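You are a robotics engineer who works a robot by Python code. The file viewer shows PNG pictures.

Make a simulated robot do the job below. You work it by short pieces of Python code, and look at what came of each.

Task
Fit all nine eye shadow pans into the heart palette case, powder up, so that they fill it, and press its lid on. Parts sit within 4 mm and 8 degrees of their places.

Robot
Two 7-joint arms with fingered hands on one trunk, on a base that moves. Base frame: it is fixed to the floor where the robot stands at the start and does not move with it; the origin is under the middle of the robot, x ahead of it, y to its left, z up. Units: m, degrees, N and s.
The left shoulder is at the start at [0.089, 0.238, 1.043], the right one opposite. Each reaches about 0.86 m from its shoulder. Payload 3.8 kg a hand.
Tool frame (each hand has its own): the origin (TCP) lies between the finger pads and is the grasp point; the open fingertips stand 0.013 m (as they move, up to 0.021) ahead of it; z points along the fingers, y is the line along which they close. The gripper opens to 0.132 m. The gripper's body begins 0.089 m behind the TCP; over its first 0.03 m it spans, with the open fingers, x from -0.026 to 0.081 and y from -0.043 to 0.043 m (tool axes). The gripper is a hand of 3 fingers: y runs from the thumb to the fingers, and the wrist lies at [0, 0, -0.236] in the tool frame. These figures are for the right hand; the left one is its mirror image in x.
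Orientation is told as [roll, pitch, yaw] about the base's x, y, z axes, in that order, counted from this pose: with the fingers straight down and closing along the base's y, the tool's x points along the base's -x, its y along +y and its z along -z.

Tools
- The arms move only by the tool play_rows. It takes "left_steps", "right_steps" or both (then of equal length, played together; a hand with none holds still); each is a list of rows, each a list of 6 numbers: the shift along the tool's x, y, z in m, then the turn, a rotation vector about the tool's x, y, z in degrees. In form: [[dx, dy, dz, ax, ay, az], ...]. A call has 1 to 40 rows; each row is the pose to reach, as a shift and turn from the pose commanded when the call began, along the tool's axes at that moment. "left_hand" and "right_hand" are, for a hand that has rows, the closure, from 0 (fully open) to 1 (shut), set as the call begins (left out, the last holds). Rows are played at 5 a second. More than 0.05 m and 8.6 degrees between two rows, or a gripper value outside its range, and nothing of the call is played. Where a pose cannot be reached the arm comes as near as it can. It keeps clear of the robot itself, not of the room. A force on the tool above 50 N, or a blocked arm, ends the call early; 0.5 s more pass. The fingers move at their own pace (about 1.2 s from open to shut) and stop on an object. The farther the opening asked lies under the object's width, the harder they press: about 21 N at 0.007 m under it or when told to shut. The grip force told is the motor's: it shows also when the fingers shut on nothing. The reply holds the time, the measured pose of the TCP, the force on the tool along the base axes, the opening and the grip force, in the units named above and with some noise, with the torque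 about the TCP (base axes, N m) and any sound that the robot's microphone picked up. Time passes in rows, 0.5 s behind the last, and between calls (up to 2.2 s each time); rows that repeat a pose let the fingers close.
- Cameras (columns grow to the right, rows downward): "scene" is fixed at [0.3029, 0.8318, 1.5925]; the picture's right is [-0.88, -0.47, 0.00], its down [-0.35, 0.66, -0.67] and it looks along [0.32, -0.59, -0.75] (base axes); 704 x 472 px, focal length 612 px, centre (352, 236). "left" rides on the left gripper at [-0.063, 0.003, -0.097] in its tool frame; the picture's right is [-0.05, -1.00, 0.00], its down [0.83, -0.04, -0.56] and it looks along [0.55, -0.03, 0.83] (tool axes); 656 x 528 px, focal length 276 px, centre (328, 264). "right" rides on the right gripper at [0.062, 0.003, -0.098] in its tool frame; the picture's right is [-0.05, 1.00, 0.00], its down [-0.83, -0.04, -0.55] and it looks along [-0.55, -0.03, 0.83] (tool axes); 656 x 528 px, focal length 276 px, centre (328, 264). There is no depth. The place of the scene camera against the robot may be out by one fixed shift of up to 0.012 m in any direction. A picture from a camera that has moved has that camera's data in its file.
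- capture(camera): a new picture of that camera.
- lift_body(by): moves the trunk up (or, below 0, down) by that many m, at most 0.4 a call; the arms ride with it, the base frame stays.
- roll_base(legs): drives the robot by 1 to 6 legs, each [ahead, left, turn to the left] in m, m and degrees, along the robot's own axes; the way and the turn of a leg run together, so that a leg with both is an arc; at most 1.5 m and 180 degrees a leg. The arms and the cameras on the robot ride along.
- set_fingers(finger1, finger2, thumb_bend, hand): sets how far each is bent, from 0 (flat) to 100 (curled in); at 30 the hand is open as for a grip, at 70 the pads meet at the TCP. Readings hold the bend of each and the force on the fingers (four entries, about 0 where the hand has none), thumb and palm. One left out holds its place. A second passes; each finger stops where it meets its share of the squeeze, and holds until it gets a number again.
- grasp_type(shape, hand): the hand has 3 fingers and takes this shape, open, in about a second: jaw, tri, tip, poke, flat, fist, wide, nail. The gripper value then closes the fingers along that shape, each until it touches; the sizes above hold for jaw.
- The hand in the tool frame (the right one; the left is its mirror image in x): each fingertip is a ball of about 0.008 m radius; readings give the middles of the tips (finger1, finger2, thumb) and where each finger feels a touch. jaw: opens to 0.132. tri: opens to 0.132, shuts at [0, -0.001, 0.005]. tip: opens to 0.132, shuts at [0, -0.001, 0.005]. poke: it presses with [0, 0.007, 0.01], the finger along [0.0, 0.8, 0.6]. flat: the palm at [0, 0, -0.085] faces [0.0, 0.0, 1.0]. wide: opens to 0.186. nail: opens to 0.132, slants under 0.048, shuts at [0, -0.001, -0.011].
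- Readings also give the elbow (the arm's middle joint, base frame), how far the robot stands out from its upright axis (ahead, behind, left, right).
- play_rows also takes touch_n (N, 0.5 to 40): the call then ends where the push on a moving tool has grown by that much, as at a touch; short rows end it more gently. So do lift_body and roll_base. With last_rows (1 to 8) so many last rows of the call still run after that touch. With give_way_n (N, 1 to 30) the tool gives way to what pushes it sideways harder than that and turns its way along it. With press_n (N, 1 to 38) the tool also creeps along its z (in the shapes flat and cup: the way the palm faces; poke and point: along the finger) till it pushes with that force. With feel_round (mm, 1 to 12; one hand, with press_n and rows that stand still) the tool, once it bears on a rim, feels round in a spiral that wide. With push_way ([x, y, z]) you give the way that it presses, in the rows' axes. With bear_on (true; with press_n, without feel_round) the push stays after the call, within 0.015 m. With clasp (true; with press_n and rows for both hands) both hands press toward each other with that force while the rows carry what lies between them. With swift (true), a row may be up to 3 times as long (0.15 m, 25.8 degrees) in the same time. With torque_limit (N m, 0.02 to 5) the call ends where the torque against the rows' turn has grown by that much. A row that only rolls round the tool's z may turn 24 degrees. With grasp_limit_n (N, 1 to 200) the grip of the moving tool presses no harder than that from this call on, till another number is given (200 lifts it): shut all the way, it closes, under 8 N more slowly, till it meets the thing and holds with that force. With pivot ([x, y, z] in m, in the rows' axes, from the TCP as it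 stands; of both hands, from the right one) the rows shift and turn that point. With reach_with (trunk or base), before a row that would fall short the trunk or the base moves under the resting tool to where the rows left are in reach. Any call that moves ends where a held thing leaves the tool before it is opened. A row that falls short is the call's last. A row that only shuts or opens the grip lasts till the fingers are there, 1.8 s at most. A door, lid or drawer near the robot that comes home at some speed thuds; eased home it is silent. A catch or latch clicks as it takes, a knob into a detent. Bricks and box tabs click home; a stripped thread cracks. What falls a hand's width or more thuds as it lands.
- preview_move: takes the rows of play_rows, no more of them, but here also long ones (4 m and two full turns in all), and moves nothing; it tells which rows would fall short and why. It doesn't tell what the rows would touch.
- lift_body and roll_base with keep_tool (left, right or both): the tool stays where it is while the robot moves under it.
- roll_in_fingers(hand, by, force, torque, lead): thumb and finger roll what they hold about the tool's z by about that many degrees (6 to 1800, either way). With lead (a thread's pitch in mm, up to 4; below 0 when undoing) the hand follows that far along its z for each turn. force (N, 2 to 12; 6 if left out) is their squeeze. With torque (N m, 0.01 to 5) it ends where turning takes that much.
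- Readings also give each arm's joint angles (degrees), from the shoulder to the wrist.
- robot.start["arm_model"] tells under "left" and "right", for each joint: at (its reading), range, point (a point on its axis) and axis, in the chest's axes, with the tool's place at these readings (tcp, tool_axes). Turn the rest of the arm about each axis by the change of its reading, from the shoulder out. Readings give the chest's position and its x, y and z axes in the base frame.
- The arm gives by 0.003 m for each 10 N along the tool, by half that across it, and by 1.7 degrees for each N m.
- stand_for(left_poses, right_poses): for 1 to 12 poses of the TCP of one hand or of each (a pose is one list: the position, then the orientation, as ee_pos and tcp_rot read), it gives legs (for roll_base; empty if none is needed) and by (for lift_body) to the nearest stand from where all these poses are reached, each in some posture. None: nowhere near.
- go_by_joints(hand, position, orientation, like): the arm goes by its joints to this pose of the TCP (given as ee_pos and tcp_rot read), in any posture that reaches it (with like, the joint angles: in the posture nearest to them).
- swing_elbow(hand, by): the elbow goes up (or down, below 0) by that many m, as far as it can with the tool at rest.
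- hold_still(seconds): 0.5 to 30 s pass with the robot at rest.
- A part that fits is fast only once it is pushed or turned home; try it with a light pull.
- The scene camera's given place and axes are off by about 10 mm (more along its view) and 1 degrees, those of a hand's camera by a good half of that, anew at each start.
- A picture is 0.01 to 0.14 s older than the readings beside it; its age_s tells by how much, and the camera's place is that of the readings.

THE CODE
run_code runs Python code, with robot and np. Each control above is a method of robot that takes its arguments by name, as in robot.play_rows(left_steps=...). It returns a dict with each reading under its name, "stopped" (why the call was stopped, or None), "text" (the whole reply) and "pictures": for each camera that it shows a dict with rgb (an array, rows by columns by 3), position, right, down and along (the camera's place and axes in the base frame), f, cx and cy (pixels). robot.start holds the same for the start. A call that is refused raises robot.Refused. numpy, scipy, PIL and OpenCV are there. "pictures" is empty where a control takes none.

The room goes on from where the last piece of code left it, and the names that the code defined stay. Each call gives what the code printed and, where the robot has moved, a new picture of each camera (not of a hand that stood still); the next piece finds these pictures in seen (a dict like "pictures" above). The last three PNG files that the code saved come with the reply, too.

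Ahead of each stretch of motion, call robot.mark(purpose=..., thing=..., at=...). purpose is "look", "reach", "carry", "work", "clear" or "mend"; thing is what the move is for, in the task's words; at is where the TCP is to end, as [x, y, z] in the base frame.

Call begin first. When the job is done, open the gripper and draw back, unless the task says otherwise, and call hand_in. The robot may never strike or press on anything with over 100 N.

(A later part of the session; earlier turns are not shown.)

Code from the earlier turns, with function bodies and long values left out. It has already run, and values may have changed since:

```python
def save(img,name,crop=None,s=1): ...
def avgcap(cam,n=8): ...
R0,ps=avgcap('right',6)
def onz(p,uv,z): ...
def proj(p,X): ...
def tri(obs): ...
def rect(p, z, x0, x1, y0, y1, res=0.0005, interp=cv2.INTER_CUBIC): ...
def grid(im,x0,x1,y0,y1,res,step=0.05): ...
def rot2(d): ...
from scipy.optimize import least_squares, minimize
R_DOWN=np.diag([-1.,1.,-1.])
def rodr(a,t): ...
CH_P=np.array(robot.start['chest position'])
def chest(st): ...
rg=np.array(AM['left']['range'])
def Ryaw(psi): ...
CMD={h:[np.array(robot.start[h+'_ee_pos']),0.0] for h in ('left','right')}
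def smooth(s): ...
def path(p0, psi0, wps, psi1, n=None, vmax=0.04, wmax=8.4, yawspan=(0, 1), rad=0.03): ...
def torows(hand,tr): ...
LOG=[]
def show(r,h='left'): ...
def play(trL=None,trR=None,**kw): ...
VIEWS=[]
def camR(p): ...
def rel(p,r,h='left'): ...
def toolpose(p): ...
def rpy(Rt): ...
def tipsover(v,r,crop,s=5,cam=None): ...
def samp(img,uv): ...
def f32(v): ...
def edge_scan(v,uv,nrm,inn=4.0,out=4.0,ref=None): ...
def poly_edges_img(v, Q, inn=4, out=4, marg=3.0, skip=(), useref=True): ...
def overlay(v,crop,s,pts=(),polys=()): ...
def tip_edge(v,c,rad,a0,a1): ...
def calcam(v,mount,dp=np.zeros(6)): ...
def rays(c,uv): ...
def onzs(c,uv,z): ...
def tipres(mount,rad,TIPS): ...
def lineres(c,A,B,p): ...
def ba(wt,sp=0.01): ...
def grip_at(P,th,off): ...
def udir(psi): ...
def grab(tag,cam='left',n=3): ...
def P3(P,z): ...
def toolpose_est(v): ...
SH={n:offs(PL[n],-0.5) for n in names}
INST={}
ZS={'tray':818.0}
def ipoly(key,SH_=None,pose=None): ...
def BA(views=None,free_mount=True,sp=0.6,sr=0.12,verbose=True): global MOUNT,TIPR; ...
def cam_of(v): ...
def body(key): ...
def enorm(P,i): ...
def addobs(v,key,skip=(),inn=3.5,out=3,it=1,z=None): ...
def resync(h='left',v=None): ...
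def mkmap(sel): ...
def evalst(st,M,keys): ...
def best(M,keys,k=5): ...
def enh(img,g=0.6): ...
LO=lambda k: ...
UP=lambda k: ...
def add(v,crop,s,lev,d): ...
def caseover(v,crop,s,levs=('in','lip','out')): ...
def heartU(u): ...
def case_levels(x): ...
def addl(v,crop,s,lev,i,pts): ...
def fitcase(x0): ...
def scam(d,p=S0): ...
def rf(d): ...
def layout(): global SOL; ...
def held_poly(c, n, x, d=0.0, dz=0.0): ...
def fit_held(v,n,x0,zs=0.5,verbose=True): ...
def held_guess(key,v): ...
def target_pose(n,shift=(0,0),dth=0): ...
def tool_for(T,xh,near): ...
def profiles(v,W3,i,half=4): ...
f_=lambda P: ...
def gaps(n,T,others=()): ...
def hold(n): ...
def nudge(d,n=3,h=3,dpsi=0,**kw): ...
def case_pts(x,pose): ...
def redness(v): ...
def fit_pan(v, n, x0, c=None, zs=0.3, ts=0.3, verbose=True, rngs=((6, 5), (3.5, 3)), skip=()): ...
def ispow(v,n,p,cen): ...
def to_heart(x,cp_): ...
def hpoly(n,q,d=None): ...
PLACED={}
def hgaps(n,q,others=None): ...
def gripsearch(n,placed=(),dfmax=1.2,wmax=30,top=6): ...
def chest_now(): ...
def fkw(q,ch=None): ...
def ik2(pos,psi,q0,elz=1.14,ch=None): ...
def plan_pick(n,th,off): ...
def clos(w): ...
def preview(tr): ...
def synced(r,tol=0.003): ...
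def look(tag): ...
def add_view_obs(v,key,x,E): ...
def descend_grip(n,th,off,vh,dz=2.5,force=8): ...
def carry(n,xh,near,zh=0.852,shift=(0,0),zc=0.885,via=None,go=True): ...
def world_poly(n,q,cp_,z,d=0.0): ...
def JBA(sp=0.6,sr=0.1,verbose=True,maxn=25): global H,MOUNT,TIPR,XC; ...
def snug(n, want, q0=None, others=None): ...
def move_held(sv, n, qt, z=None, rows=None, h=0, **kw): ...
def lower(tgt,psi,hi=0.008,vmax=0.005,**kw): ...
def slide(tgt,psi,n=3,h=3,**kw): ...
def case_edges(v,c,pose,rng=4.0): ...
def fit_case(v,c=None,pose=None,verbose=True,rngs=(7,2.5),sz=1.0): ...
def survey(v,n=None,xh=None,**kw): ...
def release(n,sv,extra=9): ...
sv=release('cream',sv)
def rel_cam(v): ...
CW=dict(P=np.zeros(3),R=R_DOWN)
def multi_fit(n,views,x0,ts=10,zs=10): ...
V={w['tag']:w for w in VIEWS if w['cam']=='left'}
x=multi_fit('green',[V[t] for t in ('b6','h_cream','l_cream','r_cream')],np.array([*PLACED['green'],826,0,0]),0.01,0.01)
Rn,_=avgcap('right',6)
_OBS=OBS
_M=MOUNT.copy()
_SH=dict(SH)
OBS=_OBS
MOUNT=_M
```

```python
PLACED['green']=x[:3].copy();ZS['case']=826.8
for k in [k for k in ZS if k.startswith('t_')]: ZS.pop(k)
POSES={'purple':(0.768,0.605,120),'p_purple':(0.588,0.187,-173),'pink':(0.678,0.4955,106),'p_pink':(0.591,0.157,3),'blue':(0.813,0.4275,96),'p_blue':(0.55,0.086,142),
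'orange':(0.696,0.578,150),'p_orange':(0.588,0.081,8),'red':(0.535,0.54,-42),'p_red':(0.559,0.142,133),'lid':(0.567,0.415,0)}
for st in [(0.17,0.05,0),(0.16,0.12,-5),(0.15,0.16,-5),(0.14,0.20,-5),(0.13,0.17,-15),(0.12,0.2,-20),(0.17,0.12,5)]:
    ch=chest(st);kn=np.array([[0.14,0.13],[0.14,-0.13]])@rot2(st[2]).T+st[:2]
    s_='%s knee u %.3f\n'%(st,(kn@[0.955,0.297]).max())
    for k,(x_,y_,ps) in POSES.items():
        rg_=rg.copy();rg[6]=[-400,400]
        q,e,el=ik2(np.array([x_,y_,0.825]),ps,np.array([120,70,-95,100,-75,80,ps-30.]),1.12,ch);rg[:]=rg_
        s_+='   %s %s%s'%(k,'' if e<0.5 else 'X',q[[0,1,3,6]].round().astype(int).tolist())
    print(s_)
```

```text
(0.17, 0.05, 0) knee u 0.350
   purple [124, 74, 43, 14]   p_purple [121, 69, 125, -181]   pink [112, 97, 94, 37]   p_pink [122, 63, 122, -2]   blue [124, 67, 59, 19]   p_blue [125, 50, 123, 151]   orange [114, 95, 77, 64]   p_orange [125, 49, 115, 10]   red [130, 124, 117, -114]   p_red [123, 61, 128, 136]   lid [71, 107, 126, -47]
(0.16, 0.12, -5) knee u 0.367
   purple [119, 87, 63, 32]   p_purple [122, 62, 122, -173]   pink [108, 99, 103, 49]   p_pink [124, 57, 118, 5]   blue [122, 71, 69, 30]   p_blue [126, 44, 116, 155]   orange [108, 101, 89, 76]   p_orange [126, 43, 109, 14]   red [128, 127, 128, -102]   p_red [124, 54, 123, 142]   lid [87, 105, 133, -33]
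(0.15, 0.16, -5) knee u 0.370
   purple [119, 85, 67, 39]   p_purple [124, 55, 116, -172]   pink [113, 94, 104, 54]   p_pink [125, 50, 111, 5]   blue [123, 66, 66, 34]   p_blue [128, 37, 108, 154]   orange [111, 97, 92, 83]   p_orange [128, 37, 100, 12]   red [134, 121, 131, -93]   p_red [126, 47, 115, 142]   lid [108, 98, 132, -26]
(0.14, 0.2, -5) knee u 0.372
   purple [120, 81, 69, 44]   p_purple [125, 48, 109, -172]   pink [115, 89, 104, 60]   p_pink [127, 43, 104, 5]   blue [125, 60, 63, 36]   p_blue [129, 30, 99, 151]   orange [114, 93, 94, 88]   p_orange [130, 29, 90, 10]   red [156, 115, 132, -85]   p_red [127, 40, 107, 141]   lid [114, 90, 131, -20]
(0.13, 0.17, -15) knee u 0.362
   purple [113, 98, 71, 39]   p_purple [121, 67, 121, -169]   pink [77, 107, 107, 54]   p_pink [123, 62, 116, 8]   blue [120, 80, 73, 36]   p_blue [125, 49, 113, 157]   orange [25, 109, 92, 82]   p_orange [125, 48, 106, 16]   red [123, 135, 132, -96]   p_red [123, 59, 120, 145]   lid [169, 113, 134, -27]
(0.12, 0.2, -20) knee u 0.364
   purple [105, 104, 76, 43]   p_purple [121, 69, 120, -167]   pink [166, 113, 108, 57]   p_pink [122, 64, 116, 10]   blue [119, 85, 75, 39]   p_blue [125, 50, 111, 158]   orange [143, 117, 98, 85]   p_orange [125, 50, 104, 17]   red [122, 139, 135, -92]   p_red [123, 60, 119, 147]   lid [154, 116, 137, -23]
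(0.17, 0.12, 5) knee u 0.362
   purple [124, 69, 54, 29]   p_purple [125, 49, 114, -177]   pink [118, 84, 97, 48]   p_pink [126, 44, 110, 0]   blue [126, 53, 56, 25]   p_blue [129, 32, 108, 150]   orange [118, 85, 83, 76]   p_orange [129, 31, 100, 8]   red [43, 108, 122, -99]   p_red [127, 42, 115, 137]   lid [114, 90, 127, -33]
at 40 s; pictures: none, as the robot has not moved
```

```python
RA=VIEWS[4]
# knees and table parts from the two right-hand pictures
Rb=seen['right']
print('top corner',tri([(R0,(186,266)),(RA,(254,219))])[0].round(3),tri([(RA,(254,219)),(Rb,(302,294))])[0].round(3))
print('leg foot',tri([(R0,(281,153)),(RA,(297,134)),(Rb,(315,168))])[0].round(3), onz(RA,(297,134),0).round(3))
save(RA['rgb'],'a.png',(230,40,560,400),3)
out=[]
for h in (-25,-20,-15,-10,-5,0):
    for y in (0.08,0.11,0.14,0.17,0.20,0.23):
        kn=np.array([[0.14,0.12],[0.14,-0.12]])@rot2(h).T
        x_=(0.395-(kn@[0.955,0.297]).max()-0.297*y)/0.955;st=(x_,y,h);ch=chest(st);row={}
        for k in ('p_purple','lid','red','p_blue','purple'):
            a,b_,ps=POSES[k];rg_=rg.copy();rg[6]=[-400,400]
            q,e,el=ik2(np.array([a,b_,0.825]),ps,np.array([120,70,-95,100,-75,80,ps-30.]),1.10,ch);rg[:]=rg_;row[k]=q
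        print('%.3f %.2f %d'%st,'j7',round(row['p_purple'][6]),'j4',round(row['p_purple'][3]),'lid',row['lid'][[1,3]].round(),'red',row['red'][[1,3]].round(),'blue j7',round(row['p_blue'][6]),'purple',row['purple'][[1,3]].round())
```

```text
top corner [ 0.508 -0.186  0.786] [ 0.51  -0.183  0.774]
leg foot [ 0.535 -0.169 -0.003] [ 0.539 -0.169  0.   ]
0.196 0.08 -25 j7 -167 j4 144 lid [147. 142.] red [147. 118.] blue j7 173 purple [129.  76.]
0.186 0.11 -25 j7 -162 j4 144 lid [147. 144.] red [147. 124.] blue j7 174 purple [128.  80.]
0.177 0.14 -25 j7 -158 j4 142 lid [145. 144.] red [147. 131.] blue j7 173 purple [126.  83.]
0.168 0.17 -25 j7 -157 j4 137 lid [139. 144.] red [147. 136.] blue j7 172 purple [125.  86.]
0.158 0.20 -25 j7 -156 j4 132 lid [133. 144.] red [147. 141.] blue j7 170 purple [122.  87.]
0.149 0.23 -25 j7 -156 j4 126 lid [126. 144.] red [147. 144.] blue j7 168 purple [120.  88.]
0.196 0.08 -20 j7 -166 j4 144 lid [147. 143.] red [147. 123.] blue j7 172 purple [122.  74.]
0.187 0.11 -20 j7 -162 j4 142 lid [142. 144.] red [147. 129.] blue j7 171 purple [121.  78.]
0.177 0.14 -20 j7 -160 j4 137 lid [136. 144.] red [147. 134.] blue j7 170 purple [120.  81.]
0.168 0.17 -20 j7 -159 j4 132 lid [129. 144.] red [147. 139.] blue j7 169 purple [116.  83.]
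0.159 0.20 -20 j7 -158 j4 127 lid [122. 144.] red [147. 142.] blue j7 167 purple [112.  85.]
0.149 0.23 -20 j7 -159 j4 121 lid [112. 142.] red [142. 144.] blue j7 164 purple [104.  86.]
0.198 0.08 -15 j7 -165 j4 142 lid [138. 142.] red [147. 127.] blue j7 169 purple [112.  73.]
0.188 0.11 -15 j7 -163 j4 138 lid [132. 143.] red [147. 132.] blue j7 169 purple [105.  75.]
0.179 0.14 -15 j7 -161 j4 133 lid [126. 144.] red [147. 136.] blue j7 167 purple [105.  79.]
0.170 0.17 -15 j7 -161 j4 128 lid [120. 142.] red [143. 139.] blue j7 166 purple [104.  82.]
0.160 0.20 -15 j7 -161 j4 123 lid [104. 140.] red [138. 141.] blue j7 163 purple [102.  84.]
0.151 0.23 -15 j7 -161 j4 117 lid [100. 140.] red [132. 142.] blue j7 161 purple [99. 85.]
0.201 0.08 -10 j7 -166 j4 138 lid [129. 141.] red [147. 130.] blue j7 167 purple [103.  72.]
0.192 0.11 -10 j7 -164 j4 134 lid [124. 141.] red [143. 133.] blue j7 166 purple [102.  76.]
0.182 0.14 -10 j7 -163 j4 129 lid [118. 140.] red [139. 136.] blue j7 164 purple [100.  78.]
0.173 0.17 -10 j7 -163 j4 124 lid [103. 139.] red [135. 138.] blue j7 163 purple [98. 80.]
0.164 0.20 -10 j7 -163 j4 118 lid [ 99. 139.] red [129. 139.] blue j7 160 purple [95. 81.]
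0.154 0.23 -10 j7 -164 j4 112 lid [ 93. 137.] red [124. 140.] blue j7 158 purple [92. 82.]
0.205 0.08 -5 j7 -168 j4 135 lid [122. 138.] red [139. 129.] blue j7 164 purple [96. 71.]
0.196 0.11 -5 j7 -166 j4 130 lid [114. 138.] red [135. 132.] blue j7 163 purple [95. 74.]
0.187 0.14 -5 j7 -165 j4 125 lid [102. 138.] red [131. 135.] blue j7 162 purple [93. 76.]
0.177 0.17 -5 j7 -165 j4 120 lid [ 97. 138.] red [126. 136.] blue j7 160 purple [90. 77.]
0.168 0.20 -5 j7 -166 j4 114 lid [ 91. 136.] red [121. 137.] blue j7 157 purple [87. 78.]
0.159 0.23 -5 j7 -167 j4 108 lid [ 85. 134.] red [114. 137.] blue j7 154 purple [84. 78.]
0.211 0.08 0 j7 -169 j4 131 lid [104. 134.] red [131. 128.] blue j7 161 purple [89. 68.]
0.202 0.11 0 j7 -168 j4 127 lid [101. 136.] red [127. 131.] blue j7 160 purple [87. 71.]
0.193 0.14 0 j7 -167 j4 122 lid [ 96. 136.] red [123. 133.] blue j7 159 purple [85. 73.]
0.183 0.17 0 j7 -167 j4 116 lid [ 90. 135.] red [120. 134.] blue j7 157 purple [83. 74.]
0.174 0.20 0 j7 -168 j4 110 lid [ 84. 133.] red [104. 133.] blue j7 154 purple [80. 75.]
0.165 0.23 0 j7 -169 j4 104 lid [ 78. 131.] red [101. 135.] blue j7 151 purple [76. 75.]
at 40 s; pictures: a.png
```

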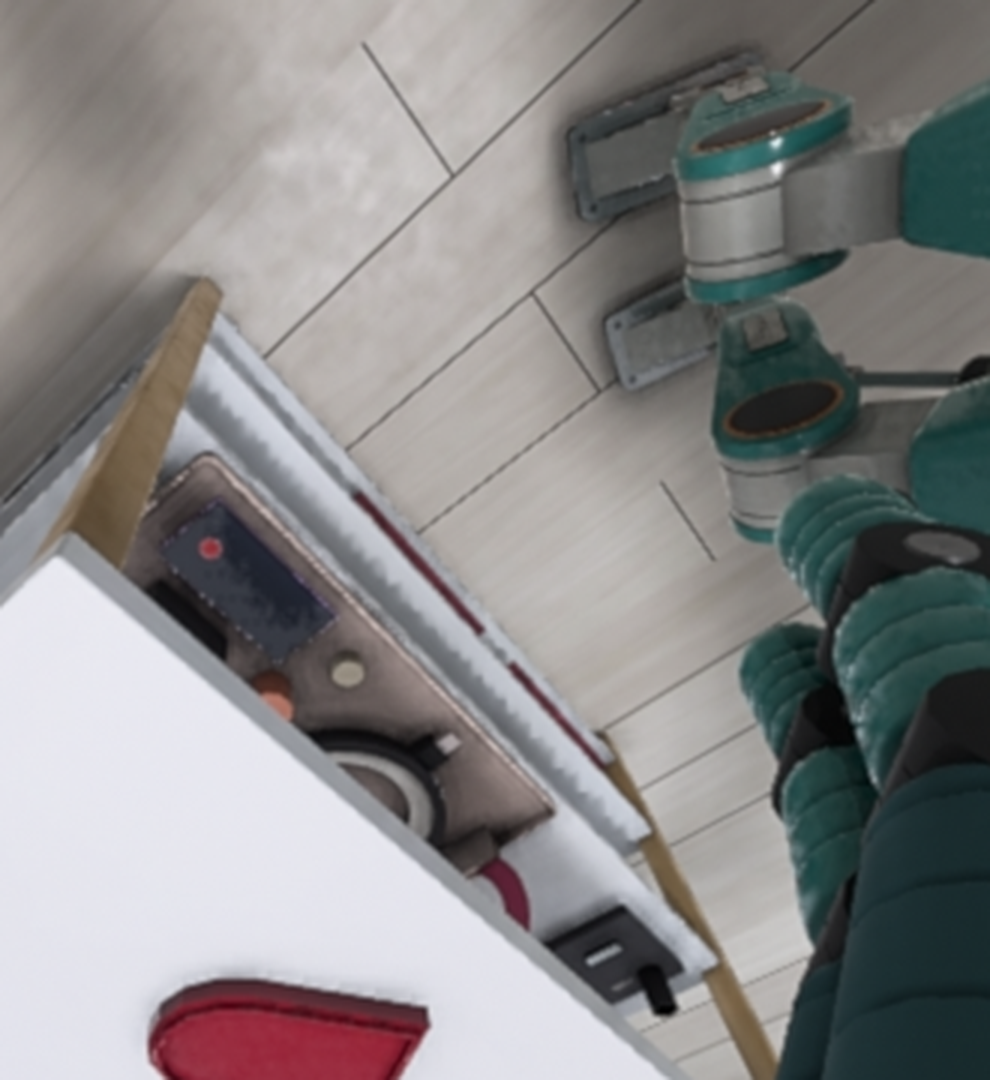

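```python
cp0,cR0=chest_now();h0=np.degrees(np.arctan2(-cR0[0,1],cR0[1,1]));b0=cp0[:2]-rot2(h0)@CH_P[:2];print(b0,h0)
ST2=np.array([0.178,0.17,-5.0])
pr=b0+rot2(h0)@np.array([0.3965,-0.2865])
trR=path(*CMD['right'],[[*pr,0.95]],95+h0)
trL=path(*CMD['left'],[CMD['left'][0]+[0,0,0.095]],CMD['left'][1],n=max(len(trR),5))
trR=path(*CMD['right'],[[*pr,0.95]],95+h0,n=len(trL))
robot.mark(purpose='clear',thing='cream eye shadow pan',at=[*map(float,trL[-1][0])])
r=play(trL,trR);synced(r)
v=look('up_cream');sv=survey(v,s=5,zs=2)
dth=ST2[2]-h0;leg=rot2(-(h0+dth/2))@(ST2[:2]-b0);print(leg,dth)
```

```text
[ 0.02984279 -0.00201742] -14.080709419380955
t 41.0 stopped None | pos [0.5477, 0.179, 0.9252] rot [-0.2, 0.0, 42.6] F [0.5, -0.1, -0.1] open 0.0448 grip 0.0
   tips [[-0.0118, 0.0312, 0.0057], [0.0129, 0.031, 0.0051], [-0.0006, -0.0316, 0.0041]] ff [0.1, 0.0, 0.0, 0.1, 0.0, 0.0] q [-37.7, 127.3, 76.5, 105.7, -68.6, 86.2, 10.6] elbow [0.3662, 0.4199, 1.1724]
   > left joints allow a turn about the tool's z of: [180.0, -160.0]
   > right joints allow a turn about the tool's z of: [300.0, -50.0]
cam-cmd [-1.4  0.5 -0.8] [-0.2   0.01  0.05] ee-cmd [-1.2 -0.3 -1.2]
tool-cmd [-0.6  0.  -0.3]
up_cream case [482.42 126.16   5.71  -0.  ] cost 16.4 edges [0, 3, 4, 5, 6, 7, 8, 9, 10, 11, 12, 13, 14, 15, 16, 17]
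  green z 830.5 moved [ 1.3  1.1 -0.4] [(0, 41), (1, 18), (2, 38), (3, 34)]
  cream z 825.9 moved [ 0.1  0.2 -0.1] [(0, 17), (1, 44), (2, 49), (3, 11), (4, 14), (5, 38)]
[0.11759751 0.19419418] 9.080709419380955
at 41 s; pictures: scene, right, left, a.png
```

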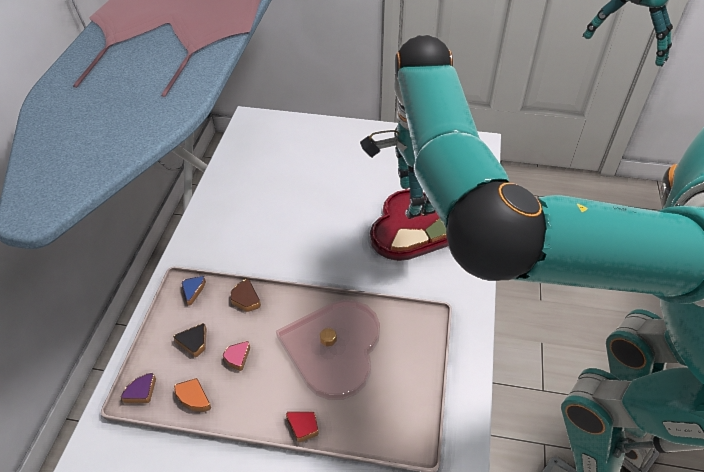

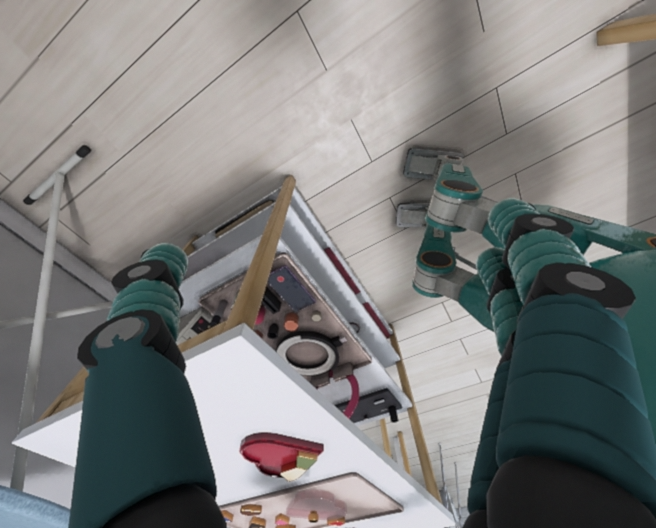

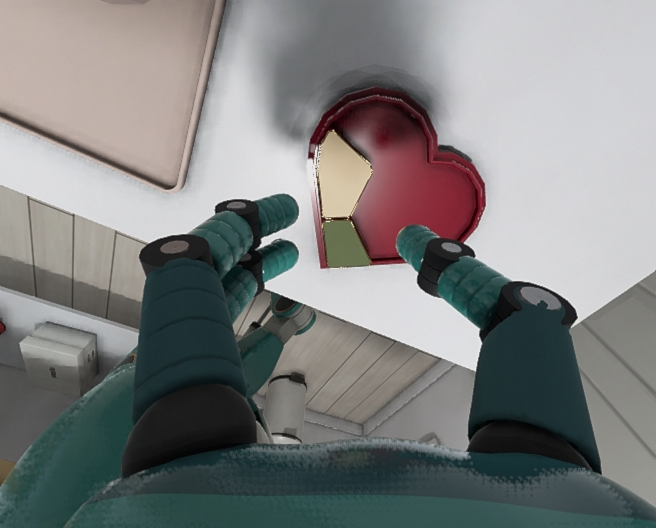

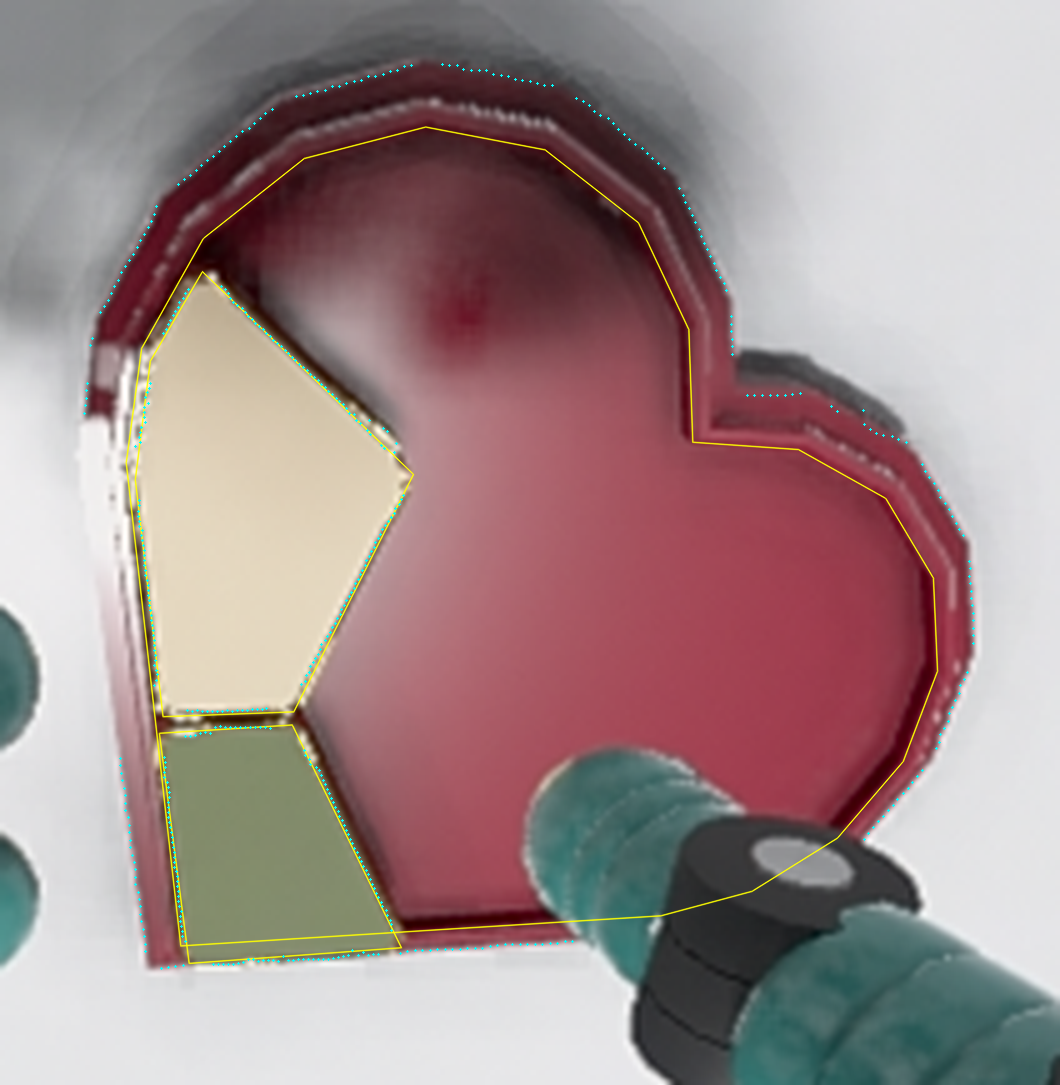

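```python
robot.mark(purpose='reach',thing='purple eye shadow pan',at=[0.768,0.605,0.82])
r=robot.roll_base(legs=[[float(leg[0]),float(leg[1]),float(dth)]]);LOG.append(r);show(r)
cp0,cR0=chest_now();h0=np.degrees(np.arctan2(-cR0[0,1],cR0[1,1]));b0=cp0[:2]-rot2(h0)@CH_P[:2];print(b0,h0,r['right_ee_pos'],r['right_tcp_rot'])
resync();resync('right')
v=look('rolled');CMD['left'][0]=(CMD['left'][0]+toolpose(v)[0])/2
xy,psi,g=plan_pick('purple',271,-1.5)
qa=np.array(r['left_joint angles'])
for elz in (1.16,1.13,1.10):
    qb,e,el=ik2(np.array([*xy,0.89]),psi,np.array([120,80,-95,80,-75,80,40.]),elz)
    X=np.array([fkw(qa+(qb-qa)*t)[0] for t in np.linspace(0,1,21)])
    d=(X[-1]-X[0]);d/=np.linalg.norm(d);dev=np.linalg.norm(np.cross(X-X[0],d),axis=1).max()
    print(elz,qb.round(),round(e,2),el.round(3),'dev %.3f zmin %.3f'%(dev,X[:,2].min()),X[::4].round(2).tolist())
```

```text
t 50.1 stopped stopped in leg 1: the robot was blocked (the scanner: something stands in the base's way); the commanded pose is now the measured one | pos [0.6299, 0.3507, 0.9271] rot [-0.2, 0.0, 48.7] F [0.0, 0.1, -0.3] open 0.0448 grip 0.1
   tips [[-0.0118, 0.0312, 0.0057], [0.0129, 0.031, 0.0051], [-0.0006, -0.0316, 0.0041]] ff [0.0, 0.0, 0.0, 0.0, 0.0, 0.1] q [-37.8, 127.3, 76.5, 105.6, -68.6, 86.2, 10.6] elbow [0.4235, 0.5668, 1.1746]
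   > stops so far: 1
   > stopped in leg 1: the robot was blocked (the scanner: something stands in the base's way); the commanded pose is now the measured one
[0.13467485 0.11402423] -7.960758908831375 [0.4898, -0.223, 0.9494] [0.1, -0.2, 86.8]
cam-cmd [-1.5 -0.2 -1.1] [-0.13  0.02 -0.06] ee-cmd [0. 0. 0.]
purple psi 119.7 mid [769.7 604.6] w 35.0 df -0.9 [  2.   2. -16.] clear when open {'tray': -4.6, 'orange': 12.2}
1.16 [ 136.   84. -130.   52.  -55.   80.   24.] 0.0 [0.477 0.55  1.16 ] dev 0.096 zmin 0.809 [[0.63, 0.35, 0.93], [0.66, 0.48, 0.94], [0.67, 0.57, 0.9], [0.68, 0.58, 0.83], [0.72, 0.57, 0.81], [0.77, 0.6, 0.89]]
1.13 [ 121.   87. -100.   53.  -70.   87.   28.] 0.0 [0.472 0.565 1.13 ] dev 0.078 zmin 0.848 [[0.63, 0.35, 0.93], [0.67, 0.48, 0.95], [0.68, 0.58, 0.93], [0.69, 0.61, 0.88], [0.72, 0.6, 0.85], [0.77, 0.6, 0.89]]
1.1 [104.  87. -71.  53. -82.  94.  29.] 0.0 [0.473 0.573 1.1  ] dev 0.091 zmin 0.871 [[0.63, 0.35, 0.93], [0.67, 0.48, 0.97], [0.68, 0.58, 0.96], [0.69, 0.63, 0.91], [0.72, 0.62, 0.87], [0.77, 0.6, 0.89]]
at 50 s; pictures: scene, right, left
```

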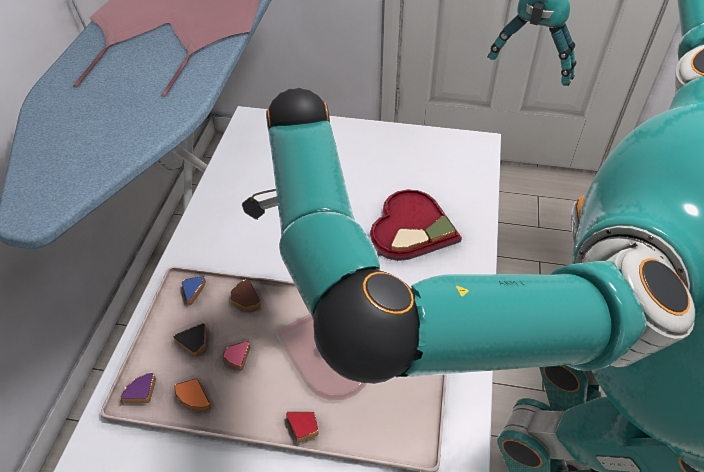

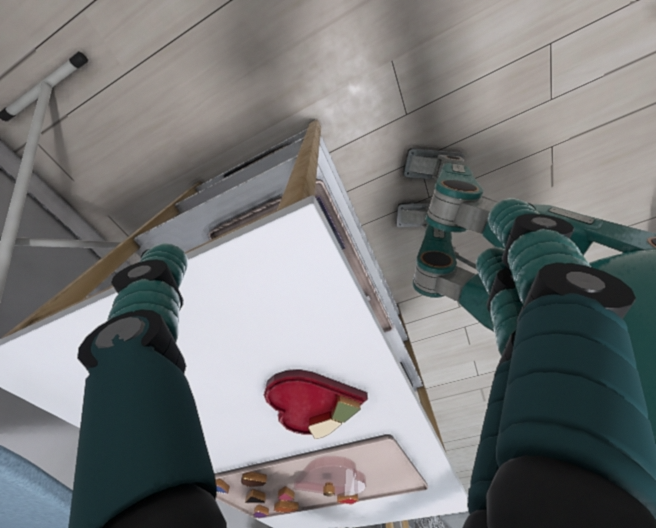

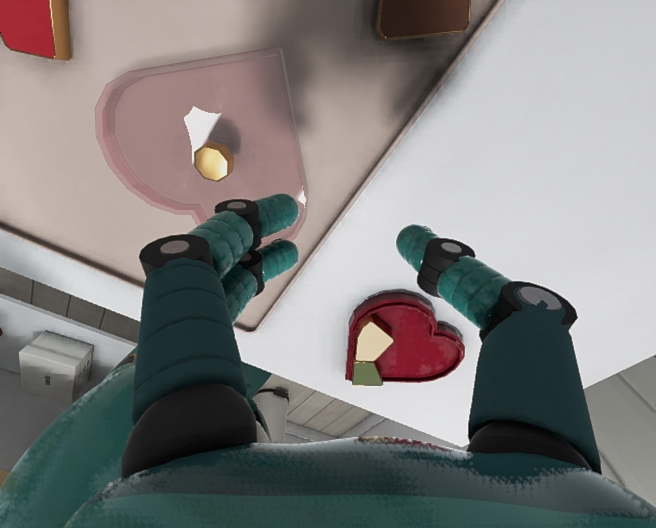

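```python
print(r['stands out'])
for k,(a,b_,ps) in list(POSES.items()):
    rg_=rg.copy();rg[6]=[-400,400]
    q,e,el=ik2(np.array([a,b_,0.825]),ps,np.array([120,70,-95,100,-75,80,ps-30.]),1.12);rg[:]=rg_
    print(k,q.round(),round(e,1))
for ps in (187,-173):
  for elz in (1.0,1.03,1.06,1.10,1.15,1.2,1.23,1.25,1.27,1.29):
    rg_=rg.copy();rg[6]=[-400,400]
    q,e,el=ik2(np.array([0.589,0.186,0.83]),ps,np.array([120,70,-95,100,-75,80,ps-10.]),elz);rg[:]=rg_
    print(ps,elz,q.round(),round(e,1),el.round(3))
```

```text
[0.522, 0.28, 0.568, 0.589]
purple [ 119.   86. -112.   55.  -62.   76.   27.] 0.0
p_purple [ 121.   67.  -88.  121.  -83.   78. -176.] 0.0
pink [104. 101. -84.  99. -78.  77.  45.] 0.0
p_pink [122.  62. -88. 117. -83.  78.   2.] 0.0
blue [ 122.   72. -106.   62.  -67.   76.   26.] 0.0
p_blue [125.  49. -87. 116. -83.  78. 152.] 0.0
orange [105. 101. -88.  84. -75.  77.  73.] 0.0
p_orange [125.  48. -89. 108. -81.  78.  11.] 0.0
red [ 128.  128. -109.  124.  -84.   78. -104.] 0.0
p_red [122.  59. -87. 122. -84.  78. 139.] 0.0
lid [ 59. 107. -33. 128. -81.  78. -37.] 0.0
187 1.0 [ 92.  58. -50. 120. -94. 103. 184.] 0.0 [0.546 0.475 1.   ]
187 1.03 [ 98.  62. -58. 120. -91.  97. 185.] 0.0 [0.547 0.48  1.03 ]
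187 1.06 [105.  64. -67. 120. -88.  91. 185.] 0.0 [0.547 0.482 1.06 ]
187 1.1 [115.  67. -80. 120. -85.  83. 184.] 0.0 [0.545 0.48  1.1  ]
187 1.15 [129.  67. -97. 120. -80.  73. 183.] 0.0 [0.539 0.469 1.15 ]
187 1.2 [ 143.   64. -115.  120.  -74.   62.  180.] 0.0 [0.528 0.447 1.2  ]
187 1.23 [ 151.   60. -125.  120.  -69.   55.  177.] 0.0 [0.519 0.427 1.23 ]
187 1.25 [ 156.   57. -132.  120.  -65.   50.  174.] 0.0 [0.512 0.409 1.25 ]
187 1.27 [ 161.   53. -139.  119.  -59.   44.  170.] 0.0 [0.502 0.387 1.27 ]
187 1.29 [ 165.   47. -147.  119.  -51.   38.  164.] 0.0 [0.49  0.358 1.29 ]
-173 1.0 [  92.   58.  -50.  120.  -94.  103. -176.] 0.0 [0.546 0.475 1.   ]
-173 1.03 [  98.   62.  -58.  120.  -91.   97. -175.] 0.0 [0.547 0.48  1.03 ]
-173 1.06 [ 105.   64.  -67.  120.  -88.   91. -175.] 0.0 [0.547 0.482 1.06 ]
-173 1.1 [ 115.   67.  -80.  120.  -85.   83. -176.] 0.0 [0.545 0.48  1.1  ]
-173 1.15 [ 129.   67.  -97.  120.  -80.   73. -177.] 0.0 [0.539 0.469 1.15 ]
-173 1.2 [ 143.   64. -115.  120.  -74.   62. -180.] 0.0 [0.528 0.447 1.2  ]
-173 1.23 [ 151.   60. -125.  120.  -69.   55. -183.] 0.0 [0.519 0.427 1.23 ]
-173 1.25 [ 156.   57. -132.  120.  -65.   50. -186.] 0.0 [0.512 0.409 1.25 ]
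-173 1.27 [ 161.   53. -139.  119.  -59.   44. -190.] 0.0 [0.502 0.387 1.27 ]
-173 1.29 [ 165.   47. -147.  119.  -51.   38. -196.] 0.0 [0.49  0.358 1.29 ]
at 50 s; pictures: none, as the robot has not moved
```

```python
tp=np.array([xy[0]-0.012,xy[1]-0.012,0.925])
qb,e,el=ik2(tp,psi,np.array([120,80,-95,80,-75,80,40.]),1.145)
X=np.array([fkw(qa+(qb-qa)*t)[0] for t in np.linspace(0,1,21)]);print(qb.round(),e,X[:,2].min())
robot.mark(purpose='reach',thing='purple eye shadow pan',at=[*map(float,xy),0.821])
try:
    r=robot.go_by_joints(hand='left',position=[*map(float,tp)],orientation=[0.0,0.0,float(psi)],like=[*map(float,qb)]);LOG.append(r);show(r)
    CMD['left']=[tp.copy(),float(psi)];synced(r)
    v=look('far1');save(v['rgb'],'a.png',None,2)
except robot.Refused as ex: print('refused',ex)
```

```text
[ 126.   90. -100.   58.  -72.   91.   31.] 3.3306690738754696e-13 0.8820163884736067
t 56.3 stopped None | pos [0.7574, 0.592, 0.9248] rot [0.1, 0.2, 119.5] F [-1.0, 0.6, 0.2] open 0.0448 grip 0.0
   tips [[-0.0118, 0.0312, 0.0057], [0.0129, 0.031, 0.0051], [-0.0006, -0.0316, 0.0041]] ff [0.0, 0.0, 0.1, 0.0, 0.1, 0.0] q [122.2, 89.8, -94.5, 57.9, -73.5, 92.4, 31.2] elbow [0.4607, 0.573, 1.1398]
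   > stops so far: 1
cam-cmd [-0.8 -2.  -0.7] [ 0.18  0.07 -0.26] ee-cmd [ 0.3 -0.3 -0.2]
at 56 s; pictures: scene, left, a.png
```

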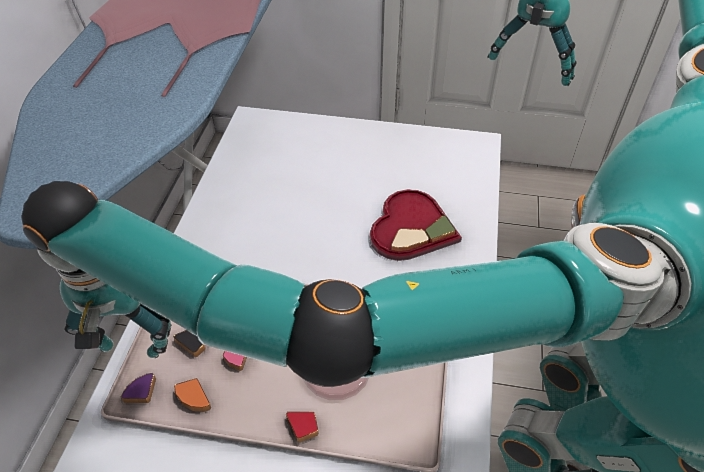

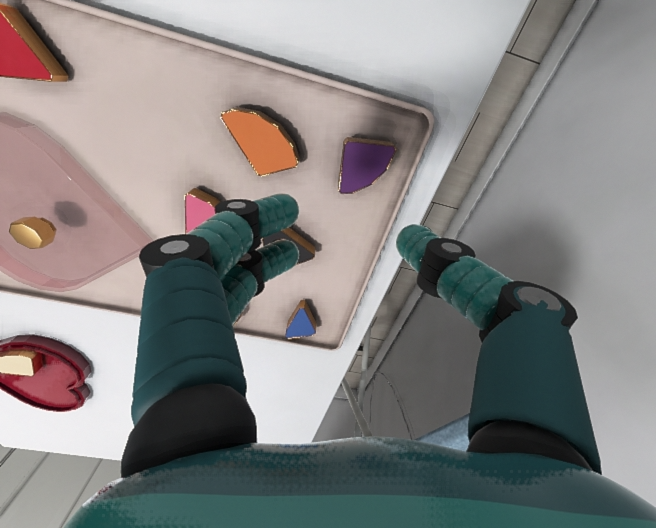

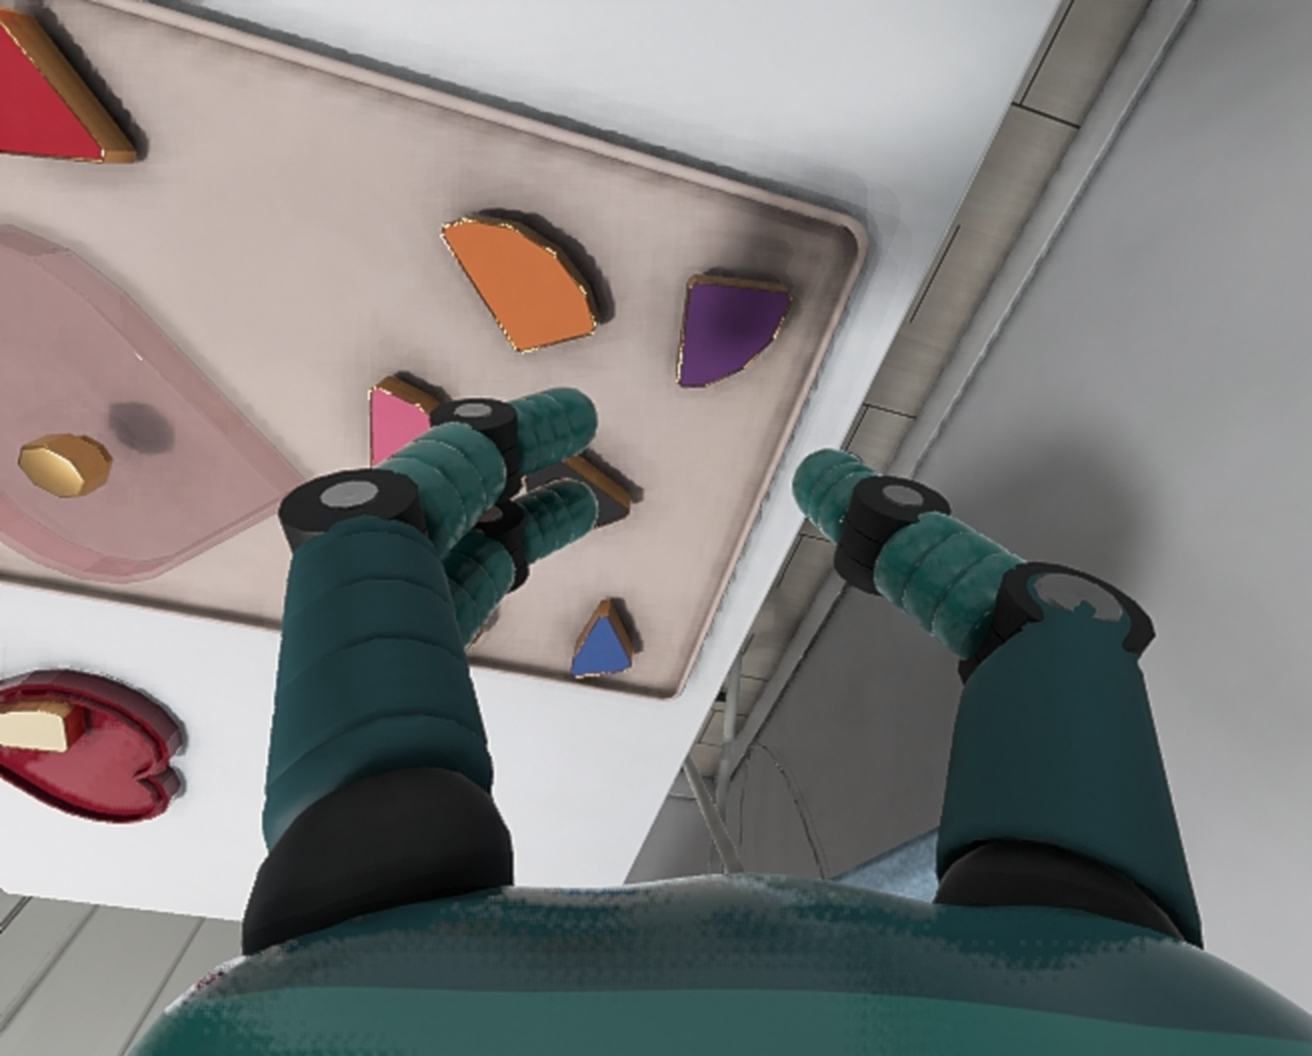

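```python
F1=v
for n in ('purple','orange','blue'):
    x,E=fit_pan(v,n,[*INST[n+'0']['pose'],ZS['tray'],0,0],zs=0.1,ts=0.05);print('   was',INST[n+'0']['pose'].round(1))
    if x is not None and n!='blue': INST[n+'0']['pose']=x[:3].copy();add_view_obs(v,n+'0',x,E)
xy,psi,g=plan_pick('purple',271,-1.5)
r=play(path(*CMD['left'],[[*xy,0.88],[*xy,0.846]],psi,vmax=0.02),left_hand=clos(44));synced(r)
v=look('hov_purple');c=cam_of(v)
x,E=fit_pan(v,'purple',[*INST['purple0']['pose'],ZS['tray'],0,0],zs=0.1,ts=0.05)
save(overlay(v,(270,120,440,290),7,[e[1] for e in E],[proj(c,P3(ipoly('purple0'),ZS['tray']/1000))]),'a.png')
b=(0.66,0.82,0.53,0.68)
save(np.hstack([grid(rect(cam_of(w),0.8115,*b,0.0002),*b,0.0002,0.02) for w in (F1,v)]),'b.png')
```

```text
pan purple [767.18 606.57  -0.79 818.9    0.    -0.01] cost 23.1 [(0, 43), (1, 4), (2, 10), (3, 12), (4, 13), (5, 40)]
   was [767.7 605.2   0. ]
pan orange [695.65 579.05   0.88 818.79   0.01  -0.  ] cost 16.4 [(0, 63), (1, 29), (2, 11), (3, 14), (4, 14), (5, 12), (6, 7)]
   was [696.  577.6   0. ]
pan blue [812.72 429.03   0.91 818.85  -0.    -0.01] cost 9.7 [(0, 18), (2, 20), (3, 20)]
   was [812.9 427.5   0. ]
purple psi 118.9 mid [769.2 605.9] w 35.0 df -0.9 [  2.   2. -16.] clear when open {'tray': -4.7, 'orange': 11.7}
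t 57.8 stopped None | pos [0.7669, 0.6069, 0.8447] rot [-0.1, 0.1, 118.9] F [0.5, -0.6, -0.4] open 0.043 grip 0.0
   tips [[-0.0121, 0.0301, 0.0063], [0.0123, 0.0297, 0.0049], [0.0003, -0.0309, 0.0044]] ff [0.1, 0.1, 0.1, 0.0, 0.0, 0.0] q [111.6, 87.2, -94.7, 55.2, -70.6, 82.3, 27.6] elbow [0.4725, 0.5707, 1.1118]
   > left joints allow a turn about the tool's z of: [200.0, -140.0]
   > stops so far: 1
cam-cmd [-1.4  0.1 -0.8] [-0.11  0.17 -0.02] ee-cmd [-1.7  1.3 -1.3]
pan purple [766.91 606.91  -0.64 818.9    0.01  -0.01] cost 39.8 [(0, 58), (1, 9), (2, 16), (3, 19), (4, 20), (5, 62)]
at 58 s; pictures: scene, left, a.png, b.png
```

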